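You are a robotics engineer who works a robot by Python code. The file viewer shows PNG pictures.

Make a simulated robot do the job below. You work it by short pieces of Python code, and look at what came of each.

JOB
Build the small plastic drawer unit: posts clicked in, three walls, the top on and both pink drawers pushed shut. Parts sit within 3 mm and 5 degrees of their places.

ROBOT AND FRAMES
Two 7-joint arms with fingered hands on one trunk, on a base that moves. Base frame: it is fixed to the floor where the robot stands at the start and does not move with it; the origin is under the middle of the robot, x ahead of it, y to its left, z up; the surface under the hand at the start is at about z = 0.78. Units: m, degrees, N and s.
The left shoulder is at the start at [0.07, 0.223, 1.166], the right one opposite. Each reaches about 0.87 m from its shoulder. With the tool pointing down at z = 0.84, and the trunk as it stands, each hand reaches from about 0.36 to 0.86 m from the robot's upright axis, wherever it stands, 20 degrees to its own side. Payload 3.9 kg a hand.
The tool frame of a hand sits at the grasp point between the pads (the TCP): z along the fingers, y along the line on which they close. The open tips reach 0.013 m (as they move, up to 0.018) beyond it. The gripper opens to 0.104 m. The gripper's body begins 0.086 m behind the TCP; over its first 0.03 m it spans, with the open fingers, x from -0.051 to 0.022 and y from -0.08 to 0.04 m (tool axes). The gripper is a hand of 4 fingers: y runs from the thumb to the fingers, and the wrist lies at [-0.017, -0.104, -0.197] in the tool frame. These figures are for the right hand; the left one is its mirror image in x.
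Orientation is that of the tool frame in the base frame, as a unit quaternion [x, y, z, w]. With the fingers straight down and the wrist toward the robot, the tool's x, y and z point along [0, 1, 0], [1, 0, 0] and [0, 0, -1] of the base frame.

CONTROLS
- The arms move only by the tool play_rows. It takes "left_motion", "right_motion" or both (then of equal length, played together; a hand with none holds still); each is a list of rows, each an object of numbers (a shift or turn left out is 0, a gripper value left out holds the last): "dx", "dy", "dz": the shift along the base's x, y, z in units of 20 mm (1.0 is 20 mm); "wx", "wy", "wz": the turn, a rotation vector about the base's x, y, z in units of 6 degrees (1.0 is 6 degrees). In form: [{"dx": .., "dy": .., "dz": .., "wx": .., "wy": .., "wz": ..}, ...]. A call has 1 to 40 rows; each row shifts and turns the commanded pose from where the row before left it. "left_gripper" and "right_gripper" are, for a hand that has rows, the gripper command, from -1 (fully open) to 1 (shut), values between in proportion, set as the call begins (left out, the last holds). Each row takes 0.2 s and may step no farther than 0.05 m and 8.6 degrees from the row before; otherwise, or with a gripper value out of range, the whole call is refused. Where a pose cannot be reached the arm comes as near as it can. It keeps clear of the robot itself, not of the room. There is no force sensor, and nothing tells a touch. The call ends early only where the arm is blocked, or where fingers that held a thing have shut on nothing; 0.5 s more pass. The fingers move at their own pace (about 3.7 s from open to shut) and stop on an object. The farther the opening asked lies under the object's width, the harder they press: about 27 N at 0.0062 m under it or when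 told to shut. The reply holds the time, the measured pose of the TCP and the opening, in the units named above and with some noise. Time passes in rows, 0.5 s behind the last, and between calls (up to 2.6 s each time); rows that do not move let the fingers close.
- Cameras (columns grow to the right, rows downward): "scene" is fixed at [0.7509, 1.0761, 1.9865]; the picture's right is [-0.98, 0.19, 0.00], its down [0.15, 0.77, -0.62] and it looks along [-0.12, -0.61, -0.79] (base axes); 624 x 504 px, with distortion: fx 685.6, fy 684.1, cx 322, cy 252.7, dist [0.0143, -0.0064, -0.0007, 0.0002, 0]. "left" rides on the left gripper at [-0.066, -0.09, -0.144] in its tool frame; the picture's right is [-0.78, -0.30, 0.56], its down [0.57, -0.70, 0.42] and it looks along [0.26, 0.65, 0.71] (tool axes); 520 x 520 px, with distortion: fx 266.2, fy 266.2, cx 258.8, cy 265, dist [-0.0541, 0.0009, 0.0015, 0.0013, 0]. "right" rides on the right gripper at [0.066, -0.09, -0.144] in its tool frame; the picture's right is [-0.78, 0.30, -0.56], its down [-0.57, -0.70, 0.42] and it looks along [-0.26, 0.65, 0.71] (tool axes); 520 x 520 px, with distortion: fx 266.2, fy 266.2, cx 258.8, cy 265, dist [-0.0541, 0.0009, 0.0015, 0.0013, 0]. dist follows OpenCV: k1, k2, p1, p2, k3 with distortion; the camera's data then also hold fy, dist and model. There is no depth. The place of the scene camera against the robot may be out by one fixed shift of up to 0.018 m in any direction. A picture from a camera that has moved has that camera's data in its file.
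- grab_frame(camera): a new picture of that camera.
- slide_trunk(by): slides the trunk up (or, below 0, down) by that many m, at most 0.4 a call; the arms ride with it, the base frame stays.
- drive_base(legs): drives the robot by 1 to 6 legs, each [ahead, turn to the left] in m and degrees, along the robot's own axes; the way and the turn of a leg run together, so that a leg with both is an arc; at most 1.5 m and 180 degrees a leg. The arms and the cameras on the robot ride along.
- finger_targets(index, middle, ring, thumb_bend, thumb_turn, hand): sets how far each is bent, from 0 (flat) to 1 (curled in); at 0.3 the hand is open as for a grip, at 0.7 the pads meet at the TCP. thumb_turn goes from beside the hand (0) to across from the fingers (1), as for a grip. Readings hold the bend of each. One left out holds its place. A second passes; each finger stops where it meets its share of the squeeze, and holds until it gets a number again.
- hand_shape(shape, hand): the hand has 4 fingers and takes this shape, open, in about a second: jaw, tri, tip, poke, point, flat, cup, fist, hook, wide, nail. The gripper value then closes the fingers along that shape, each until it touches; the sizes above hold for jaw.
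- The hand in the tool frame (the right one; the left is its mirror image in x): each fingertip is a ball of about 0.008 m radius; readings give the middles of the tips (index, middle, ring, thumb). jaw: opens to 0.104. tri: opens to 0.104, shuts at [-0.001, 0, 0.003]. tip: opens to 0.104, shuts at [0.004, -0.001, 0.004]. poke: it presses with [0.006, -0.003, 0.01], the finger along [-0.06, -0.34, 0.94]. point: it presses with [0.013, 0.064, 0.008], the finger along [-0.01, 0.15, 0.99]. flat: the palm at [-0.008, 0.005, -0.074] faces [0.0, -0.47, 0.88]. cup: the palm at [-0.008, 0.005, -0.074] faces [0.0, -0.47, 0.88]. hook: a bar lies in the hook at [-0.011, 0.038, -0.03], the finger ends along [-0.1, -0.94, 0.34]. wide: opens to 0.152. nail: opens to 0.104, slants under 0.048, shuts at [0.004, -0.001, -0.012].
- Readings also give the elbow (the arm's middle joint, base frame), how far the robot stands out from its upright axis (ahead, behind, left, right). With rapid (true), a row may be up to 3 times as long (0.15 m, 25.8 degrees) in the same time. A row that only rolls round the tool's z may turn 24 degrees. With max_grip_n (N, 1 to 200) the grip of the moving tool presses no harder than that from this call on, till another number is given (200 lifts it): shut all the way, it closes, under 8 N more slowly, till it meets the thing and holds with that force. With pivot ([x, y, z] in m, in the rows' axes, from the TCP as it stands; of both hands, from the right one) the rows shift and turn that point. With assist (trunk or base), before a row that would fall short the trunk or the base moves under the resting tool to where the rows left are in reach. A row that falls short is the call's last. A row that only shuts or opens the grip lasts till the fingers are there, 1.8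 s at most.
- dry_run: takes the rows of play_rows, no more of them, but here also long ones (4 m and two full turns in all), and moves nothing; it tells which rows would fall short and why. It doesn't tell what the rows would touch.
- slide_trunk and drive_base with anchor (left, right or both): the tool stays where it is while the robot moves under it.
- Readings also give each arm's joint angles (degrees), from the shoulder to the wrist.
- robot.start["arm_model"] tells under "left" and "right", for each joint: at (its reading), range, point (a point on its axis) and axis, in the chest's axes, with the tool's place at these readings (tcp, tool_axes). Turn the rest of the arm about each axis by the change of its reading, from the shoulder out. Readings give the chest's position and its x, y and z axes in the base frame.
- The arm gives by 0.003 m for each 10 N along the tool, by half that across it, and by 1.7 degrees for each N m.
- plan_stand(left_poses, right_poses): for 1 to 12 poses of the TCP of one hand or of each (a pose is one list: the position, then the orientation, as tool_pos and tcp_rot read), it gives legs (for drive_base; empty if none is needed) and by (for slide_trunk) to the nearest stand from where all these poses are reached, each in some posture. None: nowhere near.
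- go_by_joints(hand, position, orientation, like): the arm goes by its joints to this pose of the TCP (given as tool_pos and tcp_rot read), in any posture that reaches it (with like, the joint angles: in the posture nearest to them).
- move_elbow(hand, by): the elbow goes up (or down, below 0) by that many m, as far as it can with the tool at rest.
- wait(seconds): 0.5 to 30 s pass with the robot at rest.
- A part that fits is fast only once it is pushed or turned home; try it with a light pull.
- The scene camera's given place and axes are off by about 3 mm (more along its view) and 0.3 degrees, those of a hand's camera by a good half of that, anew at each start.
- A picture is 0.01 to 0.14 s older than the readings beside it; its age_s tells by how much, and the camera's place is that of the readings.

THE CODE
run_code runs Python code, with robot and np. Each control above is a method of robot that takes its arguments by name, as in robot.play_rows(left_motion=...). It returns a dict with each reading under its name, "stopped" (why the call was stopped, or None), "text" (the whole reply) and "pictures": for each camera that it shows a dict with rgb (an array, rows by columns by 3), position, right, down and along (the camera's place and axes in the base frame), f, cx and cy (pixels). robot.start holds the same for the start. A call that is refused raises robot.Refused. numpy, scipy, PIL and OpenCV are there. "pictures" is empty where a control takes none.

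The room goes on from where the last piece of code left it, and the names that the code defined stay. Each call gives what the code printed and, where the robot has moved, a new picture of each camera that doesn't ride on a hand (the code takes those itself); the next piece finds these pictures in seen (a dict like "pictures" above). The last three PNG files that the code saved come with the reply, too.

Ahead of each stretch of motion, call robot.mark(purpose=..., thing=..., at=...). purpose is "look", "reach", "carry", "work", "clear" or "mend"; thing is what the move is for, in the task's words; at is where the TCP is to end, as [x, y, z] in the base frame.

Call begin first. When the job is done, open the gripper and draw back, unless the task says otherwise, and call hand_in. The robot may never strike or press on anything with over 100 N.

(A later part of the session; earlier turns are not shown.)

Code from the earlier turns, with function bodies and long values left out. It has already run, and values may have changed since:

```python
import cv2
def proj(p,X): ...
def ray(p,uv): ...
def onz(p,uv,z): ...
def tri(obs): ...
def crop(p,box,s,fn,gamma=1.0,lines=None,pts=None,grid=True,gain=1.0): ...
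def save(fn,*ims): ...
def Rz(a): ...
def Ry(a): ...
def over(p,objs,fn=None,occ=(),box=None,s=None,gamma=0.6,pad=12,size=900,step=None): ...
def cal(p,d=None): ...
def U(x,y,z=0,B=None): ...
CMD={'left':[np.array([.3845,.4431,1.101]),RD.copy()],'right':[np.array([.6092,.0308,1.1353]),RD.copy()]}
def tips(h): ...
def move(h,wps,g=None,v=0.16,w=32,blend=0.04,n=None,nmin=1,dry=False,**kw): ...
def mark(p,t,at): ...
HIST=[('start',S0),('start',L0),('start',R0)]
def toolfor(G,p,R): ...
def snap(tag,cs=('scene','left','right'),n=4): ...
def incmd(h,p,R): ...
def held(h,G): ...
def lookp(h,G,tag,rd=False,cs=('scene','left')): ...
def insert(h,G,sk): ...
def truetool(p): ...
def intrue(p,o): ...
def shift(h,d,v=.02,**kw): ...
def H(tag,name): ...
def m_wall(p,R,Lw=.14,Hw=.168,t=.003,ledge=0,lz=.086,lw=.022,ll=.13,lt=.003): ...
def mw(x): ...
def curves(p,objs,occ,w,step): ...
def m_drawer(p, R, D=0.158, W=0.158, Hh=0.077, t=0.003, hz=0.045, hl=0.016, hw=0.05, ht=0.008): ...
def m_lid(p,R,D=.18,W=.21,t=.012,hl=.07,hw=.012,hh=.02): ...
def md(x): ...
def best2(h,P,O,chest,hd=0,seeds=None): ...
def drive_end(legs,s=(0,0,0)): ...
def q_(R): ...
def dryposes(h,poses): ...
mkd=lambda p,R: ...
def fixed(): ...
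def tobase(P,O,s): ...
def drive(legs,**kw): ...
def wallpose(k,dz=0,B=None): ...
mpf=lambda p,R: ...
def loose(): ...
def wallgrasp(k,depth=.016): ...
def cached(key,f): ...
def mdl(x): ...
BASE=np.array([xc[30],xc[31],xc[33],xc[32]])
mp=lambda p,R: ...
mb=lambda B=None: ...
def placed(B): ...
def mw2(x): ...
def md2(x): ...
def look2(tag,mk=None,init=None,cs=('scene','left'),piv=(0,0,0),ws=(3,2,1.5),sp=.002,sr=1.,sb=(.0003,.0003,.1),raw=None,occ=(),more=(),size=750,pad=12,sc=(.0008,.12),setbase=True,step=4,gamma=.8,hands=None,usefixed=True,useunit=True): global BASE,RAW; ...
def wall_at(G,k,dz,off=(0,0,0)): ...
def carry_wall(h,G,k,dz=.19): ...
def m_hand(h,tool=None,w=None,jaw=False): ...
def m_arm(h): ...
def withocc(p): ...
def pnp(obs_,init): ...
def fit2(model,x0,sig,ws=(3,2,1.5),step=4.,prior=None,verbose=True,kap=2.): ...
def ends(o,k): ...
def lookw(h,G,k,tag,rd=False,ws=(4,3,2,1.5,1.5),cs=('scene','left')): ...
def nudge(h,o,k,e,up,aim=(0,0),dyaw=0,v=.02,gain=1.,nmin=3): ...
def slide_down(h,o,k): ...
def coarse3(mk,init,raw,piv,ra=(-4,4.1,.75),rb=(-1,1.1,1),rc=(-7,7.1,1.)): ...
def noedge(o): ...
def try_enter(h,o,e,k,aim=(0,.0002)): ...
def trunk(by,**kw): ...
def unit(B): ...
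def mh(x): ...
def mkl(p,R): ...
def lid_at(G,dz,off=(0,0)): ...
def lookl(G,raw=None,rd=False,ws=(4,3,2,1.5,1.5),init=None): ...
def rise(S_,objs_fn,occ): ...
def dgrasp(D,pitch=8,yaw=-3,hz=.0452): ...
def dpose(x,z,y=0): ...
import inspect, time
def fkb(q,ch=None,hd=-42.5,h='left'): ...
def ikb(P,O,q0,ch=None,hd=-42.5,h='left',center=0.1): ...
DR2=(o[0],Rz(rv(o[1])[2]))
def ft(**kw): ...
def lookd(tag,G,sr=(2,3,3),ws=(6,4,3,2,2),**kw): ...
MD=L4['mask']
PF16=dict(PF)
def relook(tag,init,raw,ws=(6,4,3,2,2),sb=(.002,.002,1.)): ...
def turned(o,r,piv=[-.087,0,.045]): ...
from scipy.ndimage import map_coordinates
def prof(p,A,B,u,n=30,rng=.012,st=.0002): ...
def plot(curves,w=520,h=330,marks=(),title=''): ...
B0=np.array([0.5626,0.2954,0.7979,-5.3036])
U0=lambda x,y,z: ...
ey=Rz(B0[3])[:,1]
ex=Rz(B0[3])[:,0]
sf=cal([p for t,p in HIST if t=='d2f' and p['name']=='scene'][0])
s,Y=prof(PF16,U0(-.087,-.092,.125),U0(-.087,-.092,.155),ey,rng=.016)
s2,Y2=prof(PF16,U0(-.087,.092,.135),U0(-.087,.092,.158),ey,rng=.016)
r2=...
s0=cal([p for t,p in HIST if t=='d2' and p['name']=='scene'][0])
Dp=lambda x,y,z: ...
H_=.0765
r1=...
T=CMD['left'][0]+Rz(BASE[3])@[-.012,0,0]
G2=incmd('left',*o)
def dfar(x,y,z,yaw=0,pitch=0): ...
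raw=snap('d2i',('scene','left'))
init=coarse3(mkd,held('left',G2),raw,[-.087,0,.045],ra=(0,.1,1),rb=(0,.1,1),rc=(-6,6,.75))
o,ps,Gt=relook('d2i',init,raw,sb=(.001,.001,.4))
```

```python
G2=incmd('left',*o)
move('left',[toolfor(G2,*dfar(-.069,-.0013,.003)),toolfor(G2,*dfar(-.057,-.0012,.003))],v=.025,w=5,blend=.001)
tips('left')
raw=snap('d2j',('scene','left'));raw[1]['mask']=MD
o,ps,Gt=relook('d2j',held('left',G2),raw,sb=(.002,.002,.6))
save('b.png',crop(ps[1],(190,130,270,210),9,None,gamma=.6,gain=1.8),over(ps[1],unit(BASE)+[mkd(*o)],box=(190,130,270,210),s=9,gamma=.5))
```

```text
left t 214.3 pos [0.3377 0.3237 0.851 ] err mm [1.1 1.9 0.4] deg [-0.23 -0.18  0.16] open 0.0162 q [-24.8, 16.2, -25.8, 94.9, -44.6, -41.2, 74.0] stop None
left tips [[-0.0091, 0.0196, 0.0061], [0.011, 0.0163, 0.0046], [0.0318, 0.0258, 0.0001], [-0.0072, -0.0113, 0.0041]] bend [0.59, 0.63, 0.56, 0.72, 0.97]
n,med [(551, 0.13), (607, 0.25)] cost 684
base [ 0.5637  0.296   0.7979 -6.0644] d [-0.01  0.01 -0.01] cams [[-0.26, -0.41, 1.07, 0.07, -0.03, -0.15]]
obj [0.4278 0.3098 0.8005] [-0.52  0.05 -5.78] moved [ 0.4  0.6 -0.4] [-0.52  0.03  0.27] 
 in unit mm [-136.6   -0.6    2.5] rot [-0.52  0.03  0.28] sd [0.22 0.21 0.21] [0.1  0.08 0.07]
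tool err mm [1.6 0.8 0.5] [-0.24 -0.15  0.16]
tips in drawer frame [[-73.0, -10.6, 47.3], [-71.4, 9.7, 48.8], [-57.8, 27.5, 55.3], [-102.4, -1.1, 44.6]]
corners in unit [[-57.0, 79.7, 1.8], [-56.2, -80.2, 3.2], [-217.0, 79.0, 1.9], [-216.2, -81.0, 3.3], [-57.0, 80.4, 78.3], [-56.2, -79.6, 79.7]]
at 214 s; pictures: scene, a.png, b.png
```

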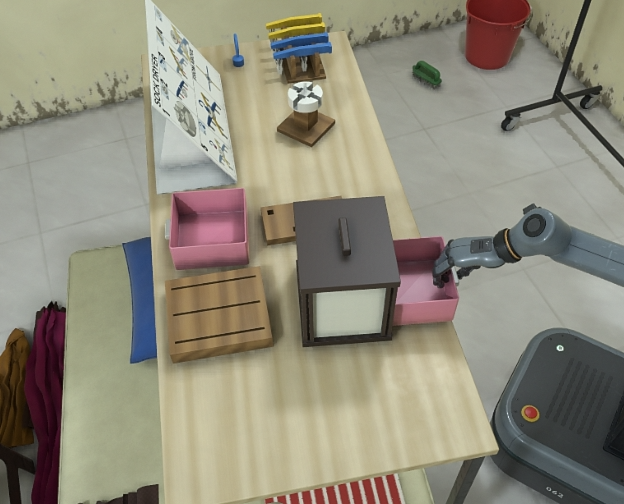

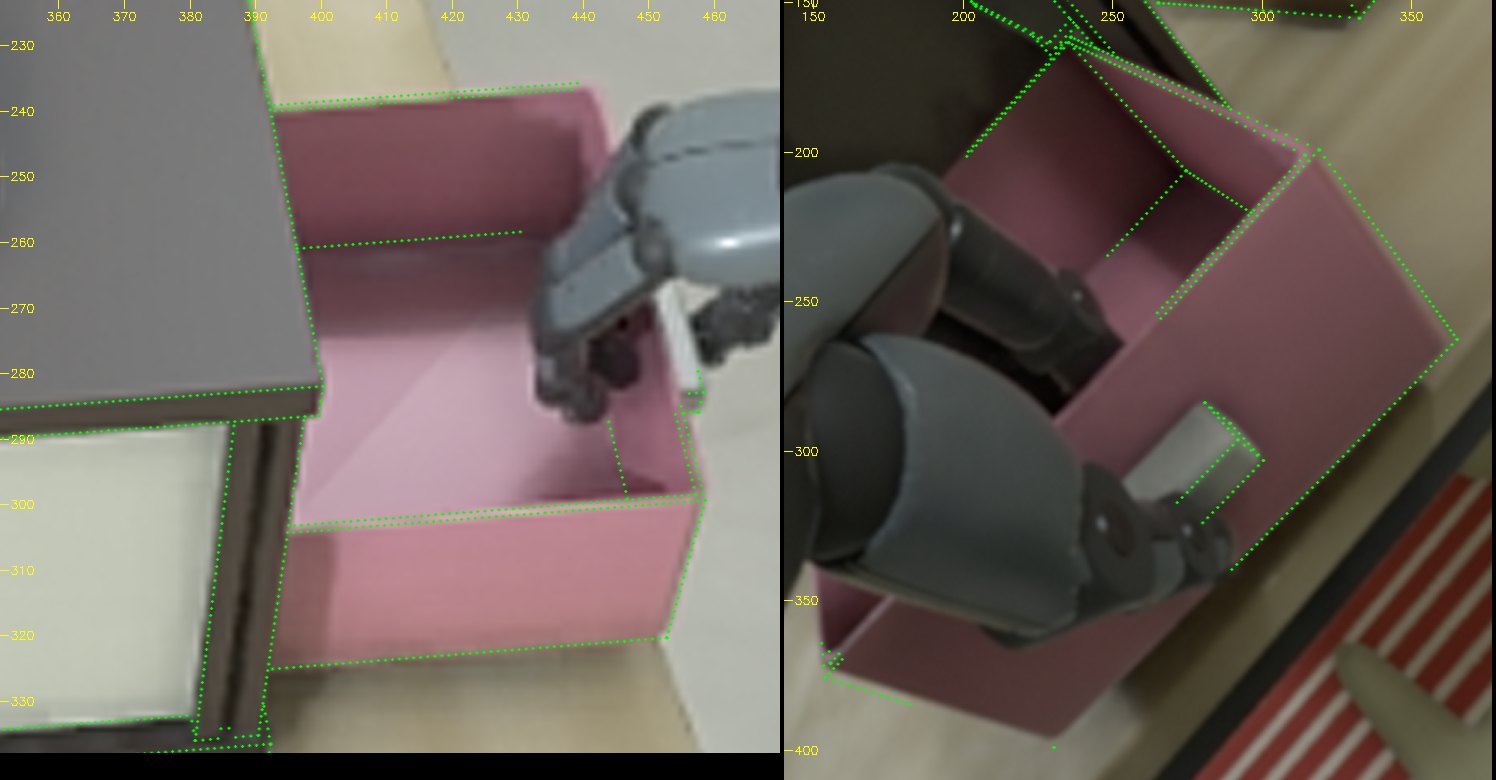

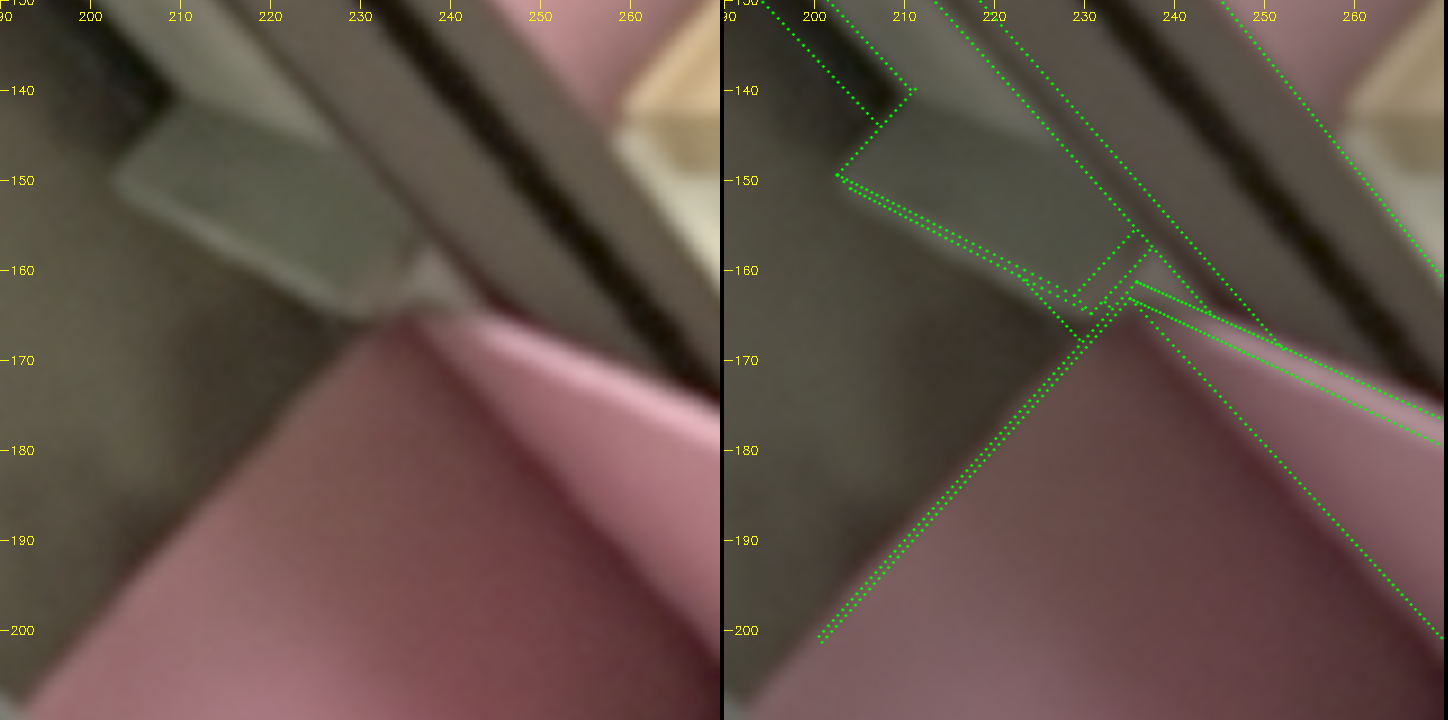

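```python
move('left',[toolfor(G2,*dfar(.045,-.0013,.0028))],v=.06,w=5)
tips('left')
raw3=snap('d2k',('scene','left','right'));raw=raw3[:2];raw[1]['mask']=MD
o,ps,Gt=relook('d2k',held('left',G2),raw,sb=(.002,.002,.6))
crop(raw3[2],(0,0,520,520),2,'b.png',gamma=.7);crop(raw3[1],(0,0,520,520),2,'c.png',gamma=.6)
```

```text
left t 216.9 pos [0.439  0.3116 0.8505] err mm [1.  0.7 0.1] deg [-0.23 -0.18  0.17] open 0.0162 q [-11.0, 21.6, -22.4, 85.4, -29.9, -39.7, 68.6] stop None
left tips [[-0.0091, 0.0196, 0.0061], [0.011, 0.0163, 0.0046], [0.0318, 0.0258, 0.0001], [-0.0072, -0.0113, 0.0041]] bend [0.59, 0.63, 0.56, 0.72, 0.97]
n,med [(482, 0.13), (668, 0.25)] cost 686
base [ 0.5637  0.296   0.7979 -6.1217] d [ 0.   -0.01 -0.06] cams [[-0.97, -0.86, 1.2, 0.0, 0.04, -0.06]]
obj [0.529  0.2996 0.8018] [ 0.03  0.04 -6.19] moved [0.2 1.3 1.1] [ 0.03  0.04 -0.12] 
 in unit mm [-34.8  -0.2   3.9] rot [ 0.03  0.04 -0.07] sd [0.2  0.17 0.2 ] [0.09 0.08 0.07]
tool err mm [2.2 0.5 0.7] [-0.19 -0.05  0.12]
tips in drawer frame [[-72.2, -11.5, 46.0], [-70.7, 8.8, 47.4], [-57.2, 26.8, 53.7], [-101.6, -2.1, 43.3]]
corners in unit [[45.3, 79.8, 3.8], [45.1, -80.2, 3.8], [-114.7, 79.9, 4.0], [-114.9, -80.1, 3.9], [45.3, 79.7, 80.3], [45.1, -80.3, 80.3]]
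at 217 s; pictures: scene, a.png, b.png, c.png
```

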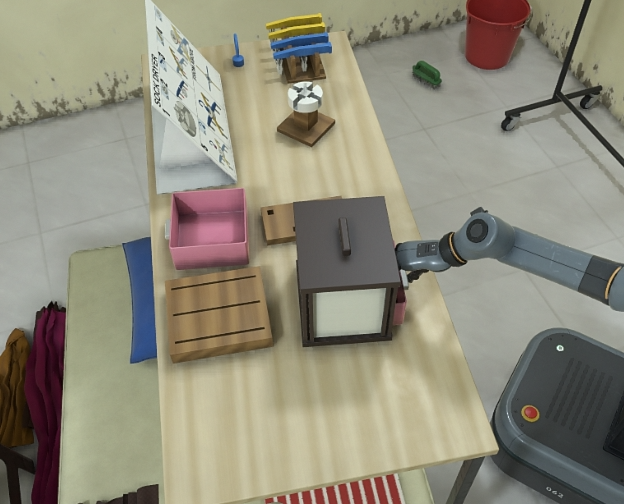

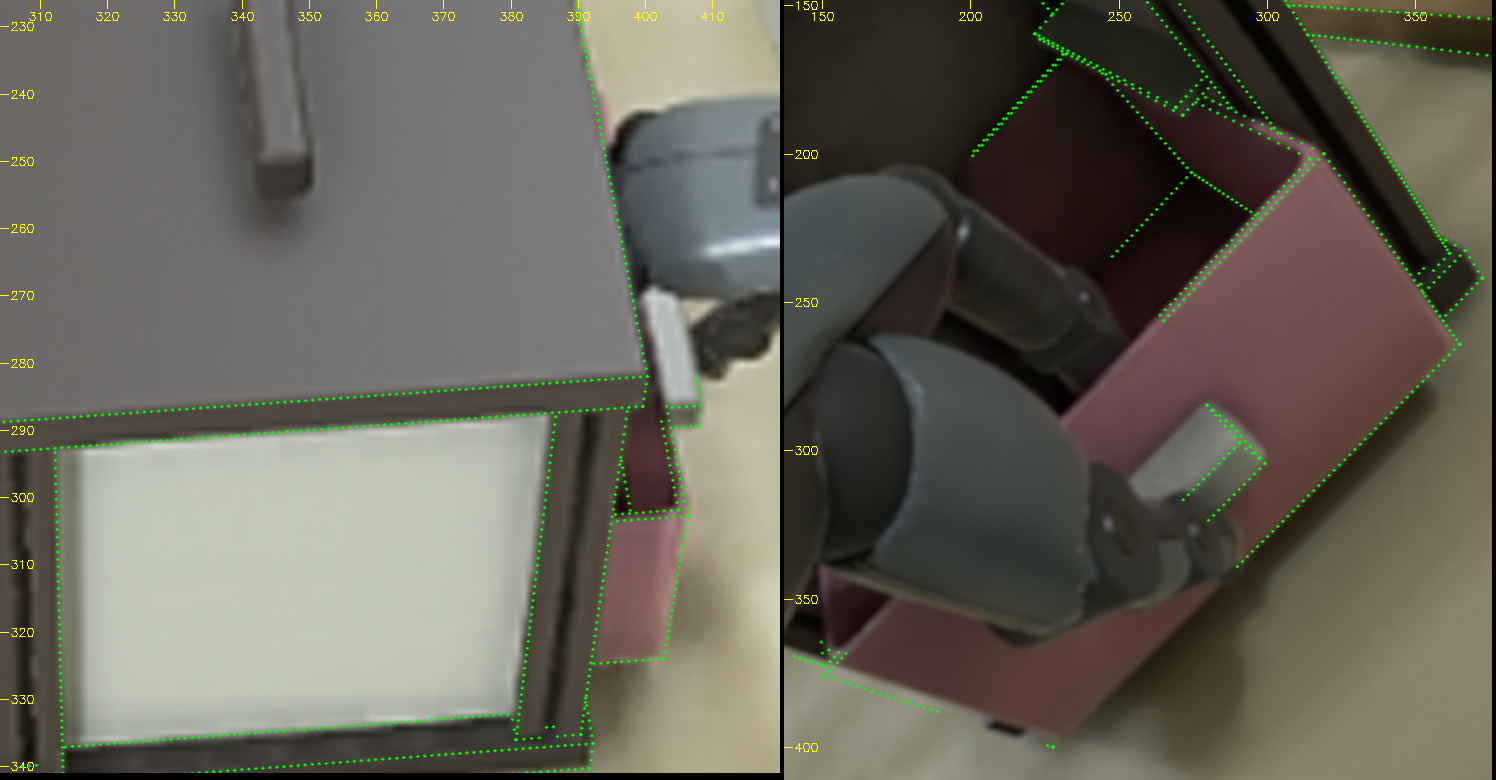

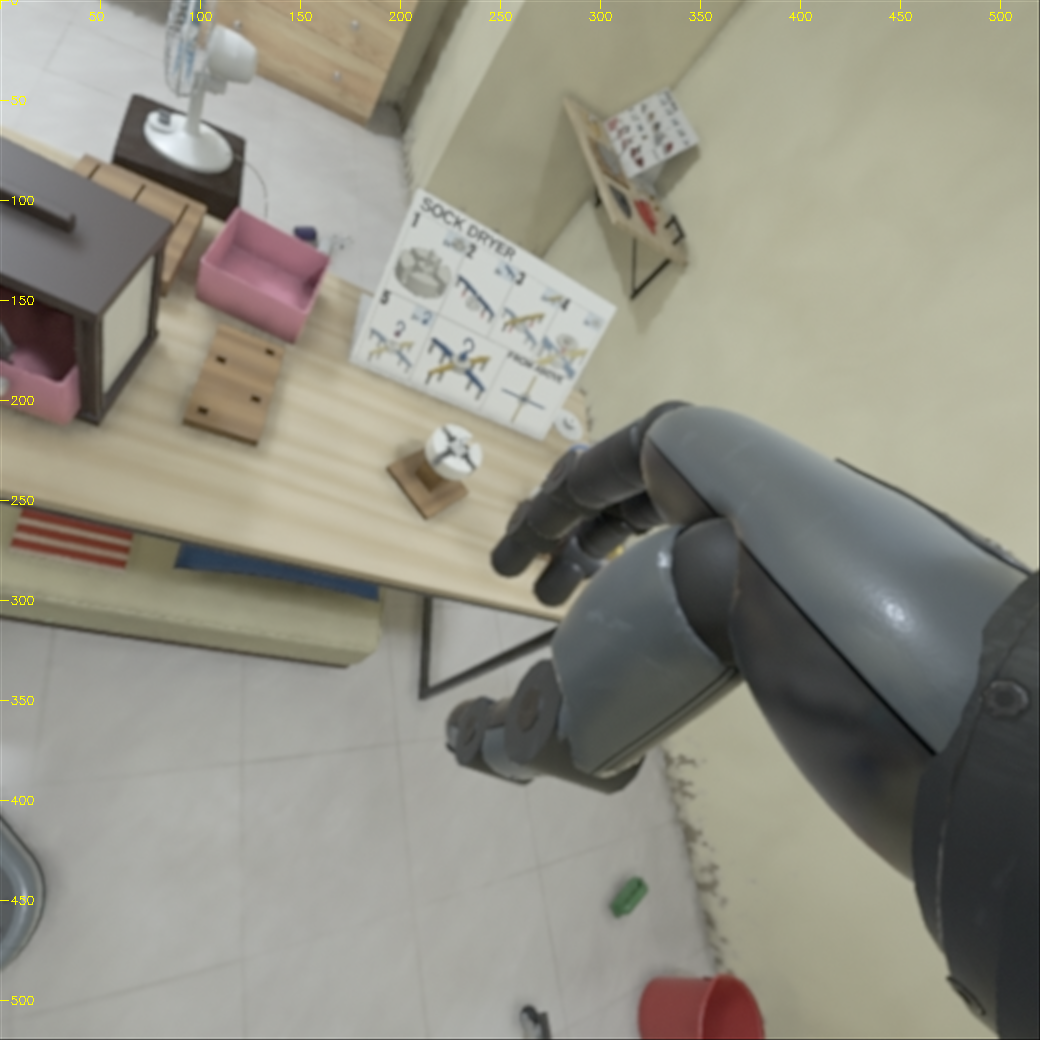

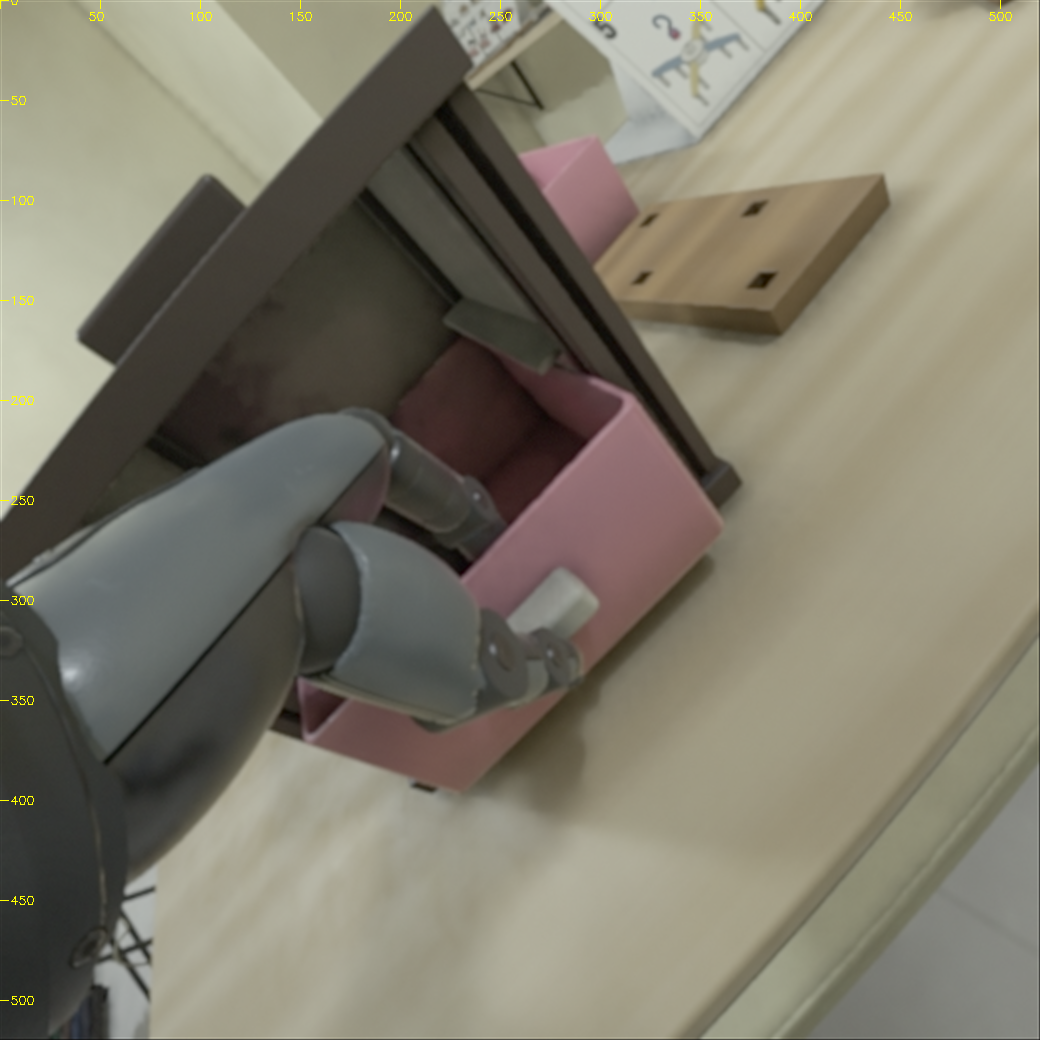

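```python
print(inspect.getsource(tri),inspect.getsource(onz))
P,O=truetool(ps[1])
toU=lambda X:(np.array(X)-BASE[:3])@Rz(BASE[3])
for uv in [(190,212),(176,204),(160,208),(140,216),(100,235),(50,262),(10,289)]:
    d=ray(ps[1],uv) ;d=np.ravel(d);c=ps[1]['position'];out=[]
    for xt in (-.015,-.005,.005):
        t=(xt-(c-P)@O[:,0])/(d@O[:,0]);X=c+t*d;out.append((((X-P)@O*1000).round().tolist(),(toU(X)*1000).round().tolist(),proj(ps[0],X)[0].round().tolist()))
    print(uv,out)
```

```text
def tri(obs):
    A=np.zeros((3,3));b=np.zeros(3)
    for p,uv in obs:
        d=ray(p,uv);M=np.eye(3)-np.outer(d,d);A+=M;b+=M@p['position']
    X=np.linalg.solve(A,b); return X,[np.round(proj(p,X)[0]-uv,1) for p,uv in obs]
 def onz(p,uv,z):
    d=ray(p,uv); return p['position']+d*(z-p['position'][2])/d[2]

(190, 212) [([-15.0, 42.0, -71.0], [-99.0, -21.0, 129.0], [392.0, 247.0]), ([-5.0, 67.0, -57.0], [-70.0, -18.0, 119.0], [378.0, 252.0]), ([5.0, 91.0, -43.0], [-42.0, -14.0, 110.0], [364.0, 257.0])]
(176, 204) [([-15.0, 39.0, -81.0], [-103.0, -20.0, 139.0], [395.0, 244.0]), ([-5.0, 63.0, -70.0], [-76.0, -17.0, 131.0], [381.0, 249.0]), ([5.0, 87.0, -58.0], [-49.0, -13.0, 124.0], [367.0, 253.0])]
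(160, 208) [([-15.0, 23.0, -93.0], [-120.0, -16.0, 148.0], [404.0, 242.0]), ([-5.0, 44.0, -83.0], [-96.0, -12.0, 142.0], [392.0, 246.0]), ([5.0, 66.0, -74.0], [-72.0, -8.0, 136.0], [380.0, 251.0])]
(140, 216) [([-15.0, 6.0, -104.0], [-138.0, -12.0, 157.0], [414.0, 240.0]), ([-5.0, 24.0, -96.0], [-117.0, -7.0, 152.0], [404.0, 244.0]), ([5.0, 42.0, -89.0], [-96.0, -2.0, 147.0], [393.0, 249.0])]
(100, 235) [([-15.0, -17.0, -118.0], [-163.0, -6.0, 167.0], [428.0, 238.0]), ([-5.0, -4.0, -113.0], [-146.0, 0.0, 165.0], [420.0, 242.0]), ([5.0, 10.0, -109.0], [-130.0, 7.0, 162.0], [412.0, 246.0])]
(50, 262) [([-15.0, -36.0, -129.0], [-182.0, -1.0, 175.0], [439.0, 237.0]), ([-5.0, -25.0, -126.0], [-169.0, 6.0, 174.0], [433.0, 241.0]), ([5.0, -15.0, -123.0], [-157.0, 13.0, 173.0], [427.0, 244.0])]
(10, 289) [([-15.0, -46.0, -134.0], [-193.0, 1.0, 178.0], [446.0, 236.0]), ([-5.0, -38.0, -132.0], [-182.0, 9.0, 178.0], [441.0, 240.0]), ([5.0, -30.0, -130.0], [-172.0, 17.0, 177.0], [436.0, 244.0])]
at 217 s; pictures: none, as the robot has not moved
```

```python
T=toolfor(G2,*dfar(.073,-.0019,.002))
mark('work','pink drawer',T[0])
move('left',[toolfor(G2,*dfar(.060,-.0019,.0022)),T],v=.03,w=5,blend=.002)
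tips('left')
raw=snap('d2l',('scene','left'));raw[1]['mask']=MD
o,ps,Gt=relook('d2l',held('left',G2),raw,sb=(.002,.002,.6))
save('b.png',crop(ps[1],(200,130,400,310),4,None,gamma=.6,gain=1.5),over(ps[1],unit(BASE)+[mkd(*o)],box=(200,130,400,310),s=3.9,gamma=.5))
```

```text
left t 218.6 pos [0.4678 0.309  0.8499] err mm [2.  1.5 0.3] deg [-0.23 -0.18  0.23] open 0.0162 q [-7.1, 22.4, -21.6, 81.4, -26.7, -38.4, 67.2] stop None
left tips [[-0.0091, 0.0196, 0.0061], [0.011, 0.0163, 0.0046], [0.0318, 0.0258, 0.0001], [-0.0072, -0.0113, 0.0041]] bend [0.59, 0.63, 0.56, 0.72, 0.97]
n,med [(457, 0.13), (828, 0.38)] cost 738
base [ 0.5637  0.2959  0.7979 -6.1474] d [-0.03 -0.09 -0.03] cams [[0.72, 0.16, -0.07, 0.08, -0.22, -0.23]]
obj [0.5564 0.2966 0.8015] [-0.39 -0.56 -6.2 ] moved [-0.7  2.1  0.7] [-0.36 -0.57 -0.08] 
 in unit mm [-7.3 -0.1  3.6] rot [-0.36 -0.57 -0.05] sd [0.27 0.17 0.28] [0.11 0.1  0.07]
tool err mm [1.1 0.5 0.5] [-0.27 -0.3   0.33]
tips in drawer frame [[-72.3, -12.3, 46.1], [-70.8, 8.0, 47.6], [-57.4, 25.9, 53.9], [-101.8, -3.0, 43.7]]
corners in unit [[72.8, 79.8, 3.9], [72.7, -80.2, 4.9], [-87.2, 79.9, 2.3], [-87.3, -80.1, 3.3], [72.1, 80.3, 80.4], [71.9, -79.7, 81.4]]
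at 219 s; pictures: scene, a.png, b.png
```

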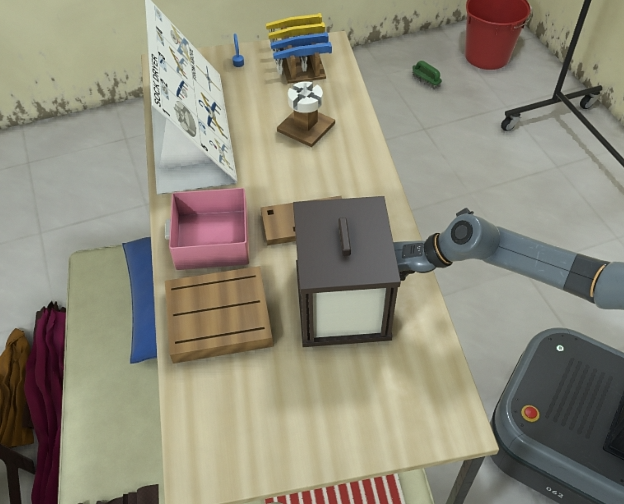

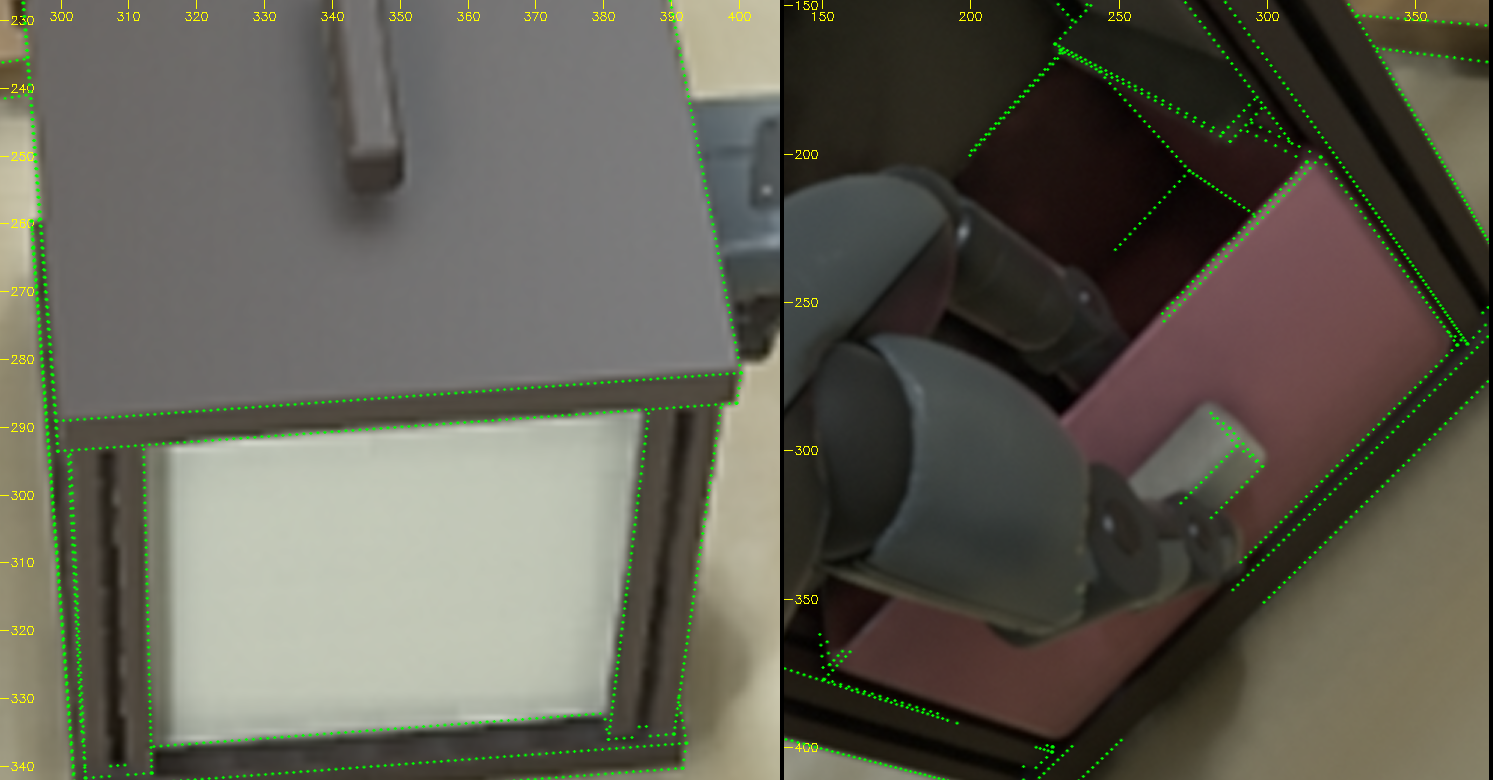

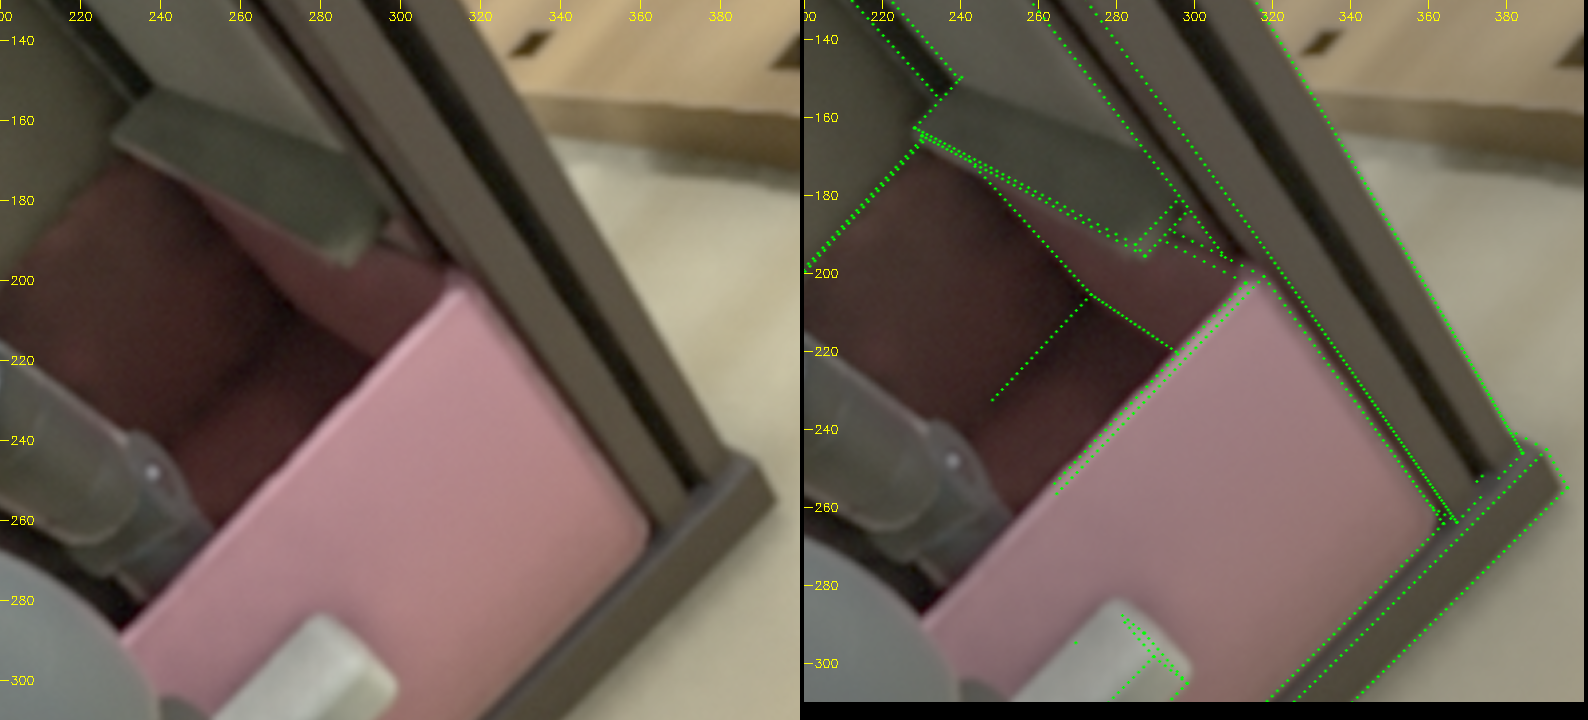

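```python
shift('left',[.004,-.0003,-.0005],v=.015)
tips('left')
raw=snap('d2m',('scene','left'),n=8);raw[1]['mask']=MD
o,ps,Gt=relook('d2m',held('left',G2),raw,sb=(.002,.002,.6))
save('b.png',crop(ps[1],(200,130,400,310),4,None,gamma=.6,gain=1.5),over(ps[1],unit(BASE)+[mkd(*o)],box=(200,130,400,310),s=3.9,gamma=.5))
```

```text
left t 219.5 pos [0.4692 0.3071 0.8488] err mm [-0.5  0.4 -0.3] deg [-0.23 -0.18  0.23] open 0.0162 q [-6.6, 22.5, -21.5, 80.8, -26.2, -38.2, 67.0] stop None
left tips [[-0.0082, 0.0198, 0.005], [0.0119, 0.0147, 0.0054], [0.0318, 0.0258, 0.0001], [-0.0072, -0.0113, 0.0041]] bend [0.59, 0.64, 0.56, 0.72, 0.97]
n,med [(457, 0.13), (836, 0.5)] cost 745
base [ 0.5637  0.296   0.7979 -6.138 ] d [0.02 0.02 0.01] cams [[0.04, 0.8, -0.6, 0.11, -0.14, -0.22]]
obj [0.5586 0.2961 0.8011] [-0.69 -0.84 -6.85] moved [-2.7  3.3  0.3] [-0.64 -0.87 -0.73] 
 in unit mm [-5.1 -0.4  3.1] rot [-0.64 -0.87 -0.71] sd [0.27 0.17 0.26] [0.11 0.11 0.07]
tool err mm [-1.1  0.9  0.6] [-0.3  -0.24  0.28]
tips in drawer frame [[-72.0, -12.4, 47.6], [-72.3, 8.3, 47.0], [-57.7, 25.1, 54.3], [-101.9, -4.2, 44.2]]
corners in unit [[75.9, 78.6, 3.5], [73.9, -81.4, 5.3], [-84.1, 80.6, 1.0], [-86.1, -79.4, 2.8], [74.8, 79.5, 80.0], [72.7, -80.5, 81.7]]
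at 219 s; pictures: scene, a.png, b.png
```

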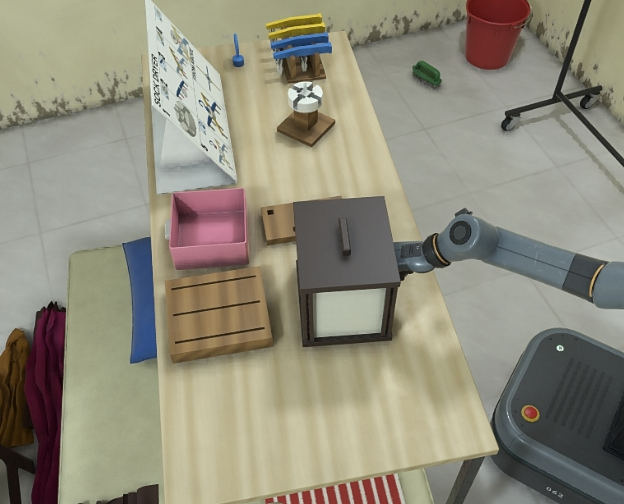

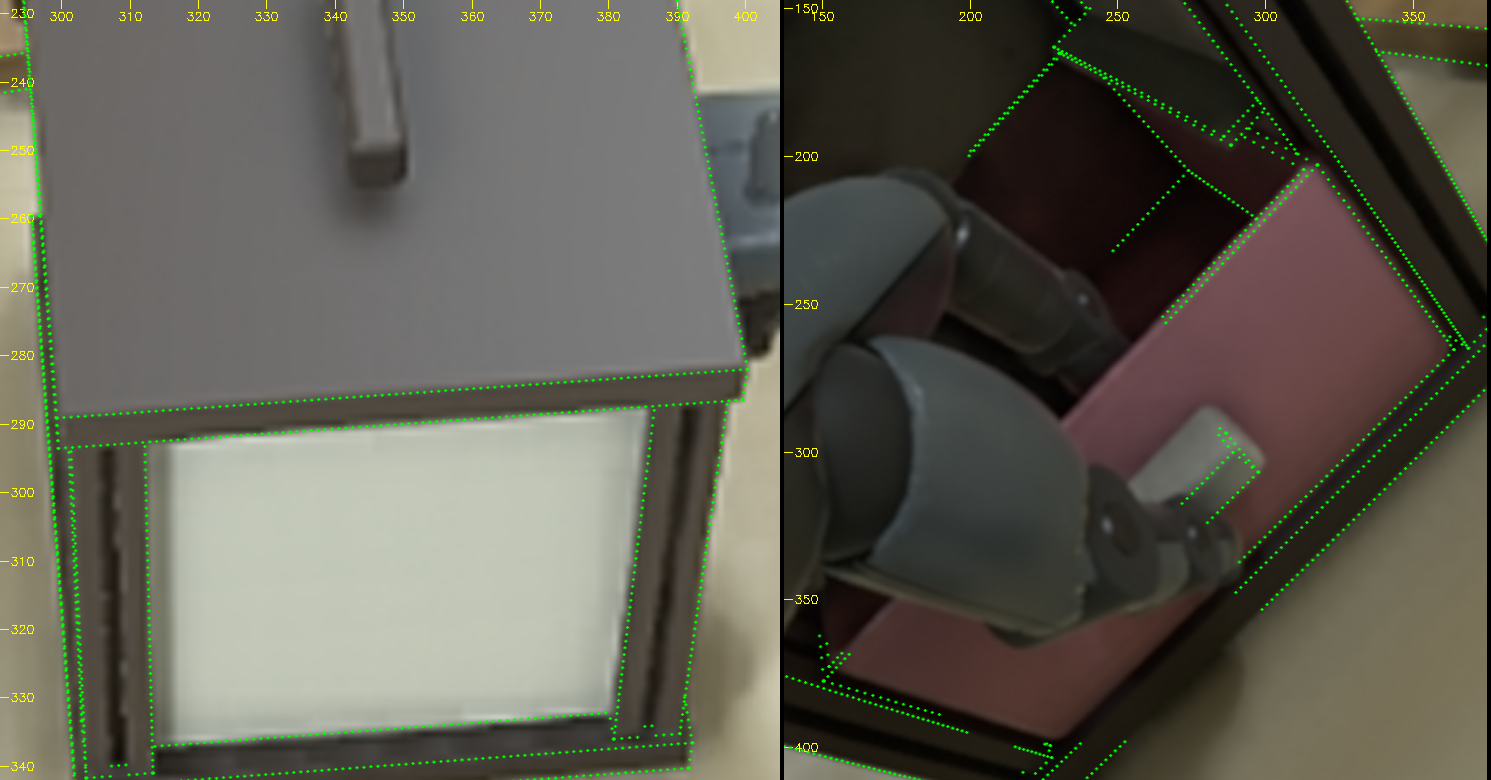

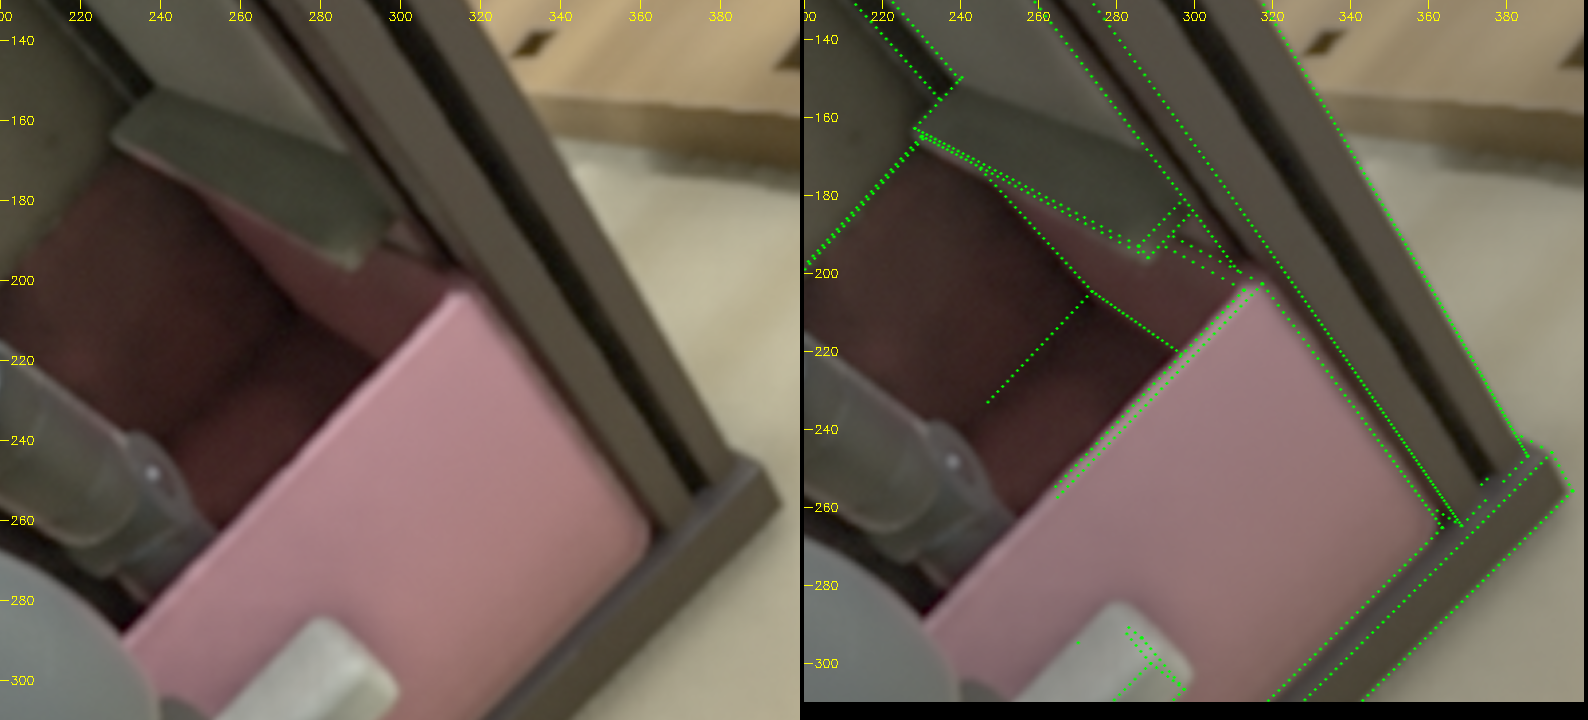

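```python
Lm=ps[1];Sm=ps[0]
ft(index=0.55,middle=0.56)
shift('left',[.0035,0,0],v=.015)
tips('left')
raw=snap('d2n',('scene','left'),n=8);raw[1]['mask']=MD
o,ps,Gt=relook('d2n',dpose(-.0055,.0012),raw,sb=(.002,.002,.6),ws=(4,3,2,2))
save('b.png',crop(ps[1],(200,130,410,310),3.8,None,gamma=.6,gain=1.5),over(ps[1],unit(BASE)+[mkd(*o)],box=(200,130,410,310),s=3.7,gamma=.5))
def sh(a,b,box):
    x0,y0,x1,y1=box;f=lambda p:cv2.GaussianBlur(np.log(p['rgb'].astype(np.float32).mean(2)+8),(0,0),1.)
    W=np.float32([[1,0,x0],[0,1,y0]]);c,W=cv2.findTransformECC(np.ascontiguousarray(f(a)[y0:y1,x0:x1]),f(b),W,cv2.MOTION_TRANSLATION,(3,100,1e-6),None,1);return (W[:,2]-[x0,y0]).round(2),round(c,3)
print('plate corner',sh(Lm,ps[1],(378,235,402,270)),'tab',sh(Lm,ps[1],(274,280,304,308)),'rim',sh(Lm,ps[1],(305,198,319,212)),'scene unit',sh(Sm,ps[0],(290,190,390,340)))
print('px per mm x',proj(ps[1],U(-.089,-.105,0))-proj(ps[1],U(-.09,-.105,0)),proj(ps[1],U(-.099,-.024,.05))-proj(ps[1],U(-.1,-.024,.05)))
```

```text
left tips [[-0.0091, 0.0282, 0.0075], [0.0108, 0.0252, 0.0042], [0.0318, 0.0258, 0.0001], [-0.009, -0.0038, 0.0008]] bend [0.52, 0.56, 0.56, 0.73, 0.96]
open 0.0174 fingers None
left t 221.6 pos [0.4732 0.3073 0.8482] err mm [ 0.   0.9 -0.9] deg [-0.1   0.04  0.07] open 0.0165 q [-6.1, 22.7, -21.5, 80.1, -25.7, -37.9, 66.7] stop None
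left tips [[-0.0093, 0.0259, 0.0064], [0.0108, 0.0252, 0.0042], [0.0318, 0.0258, 0.0001], [-0.0087, -0.005, 0.0011]] bend [0.54, 0.56, 0.56, 0.73, 0.96]
n,med [(465, 0.13), (821, 0.38)] cost 789
base [ 0.5724  0.2934  0.7979 -4.8101] d [ 8.76 -2.54  1.33] cams [[0.22, 1.42, -0.31, 0.09, -0.15, -0.19]]
obj [0.5583 0.2969 0.809 ] [-0.41  0.71 -6.08] moved [ 0.6  0.6 10.9] [-0.45  0.68  0.06] 
 in unit mm [-14.4   2.3  11.1] rot [-0.44  0.69 -1.27] sd [0.17 0.15 0.52] [0.15 0.27 0.08]
tool err mm [-0.8  1.6 -0.7] [-0.18 -0.13  0.19]
tips in drawer frame [[-63.5, -13.8, 35.9], [-59.6, 5.8, 38.6], [-54.6, 26.1, 43.4], [-93.7, -5.6, 36.2]]
corners in unit [[67.4, 80.5, 9.5], [63.8, -79.5, 10.8], [-92.6, 84.0, 11.4], [-96.1, -75.9, 12.7], [68.3, 81.1, 86.0], [64.7, -78.9, 87.2]]
Traceback (most recent call last):
  File "code123", line 11, in <module>
    print('plate corner',sh(Lm,ps[1],(378,235,402,270)),'tab',sh(Lm,ps[1],(274,280,304,308)),'rim',sh(Lm,ps[1],(305,198,319,212)),'scene unit',sh(Sm,ps[0],(290,190,390,340)))
                                                              ~~^^^^^^^^^^^^^^^^^^^^^^^^^^^^
  File "code123", line 10, in sh
    W=np.float32([[1,0,x0],[0,1,y0]]);c,W=cv2.findTransformECC(np.ascontiguousarray(f(a)[y0:y1,x0:x1]),f(b),W,cv2.MOTION_TRANSLATION,(3,100,1e-6),None,1);return (W[:,2]-[x0,y0]).round(2),round(c,3)
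                                          ~~~~~~~~~~~~~~~~~~~~^^^^^^^^^^^^^^^^^^^^^^^^^^^^^^^^^^^^^^^^^^^^^^^^^^^^^^^^^^^^^^^^^^^^^^^^^^^^^^^^^^^^^^^^^^^
cv2.error: OpenCV(4.12.0) /io/opencv/modules/video/src/ecc.cpp:589: error: (-7:Iterations do not converge) The algorithm stopped before its convergence. The correlation is going to be minimized. Images may be uncorrelated or non-overlapped in function 'findTransformECC'
at 222 s; pictures: scene, a.png, b.png
```

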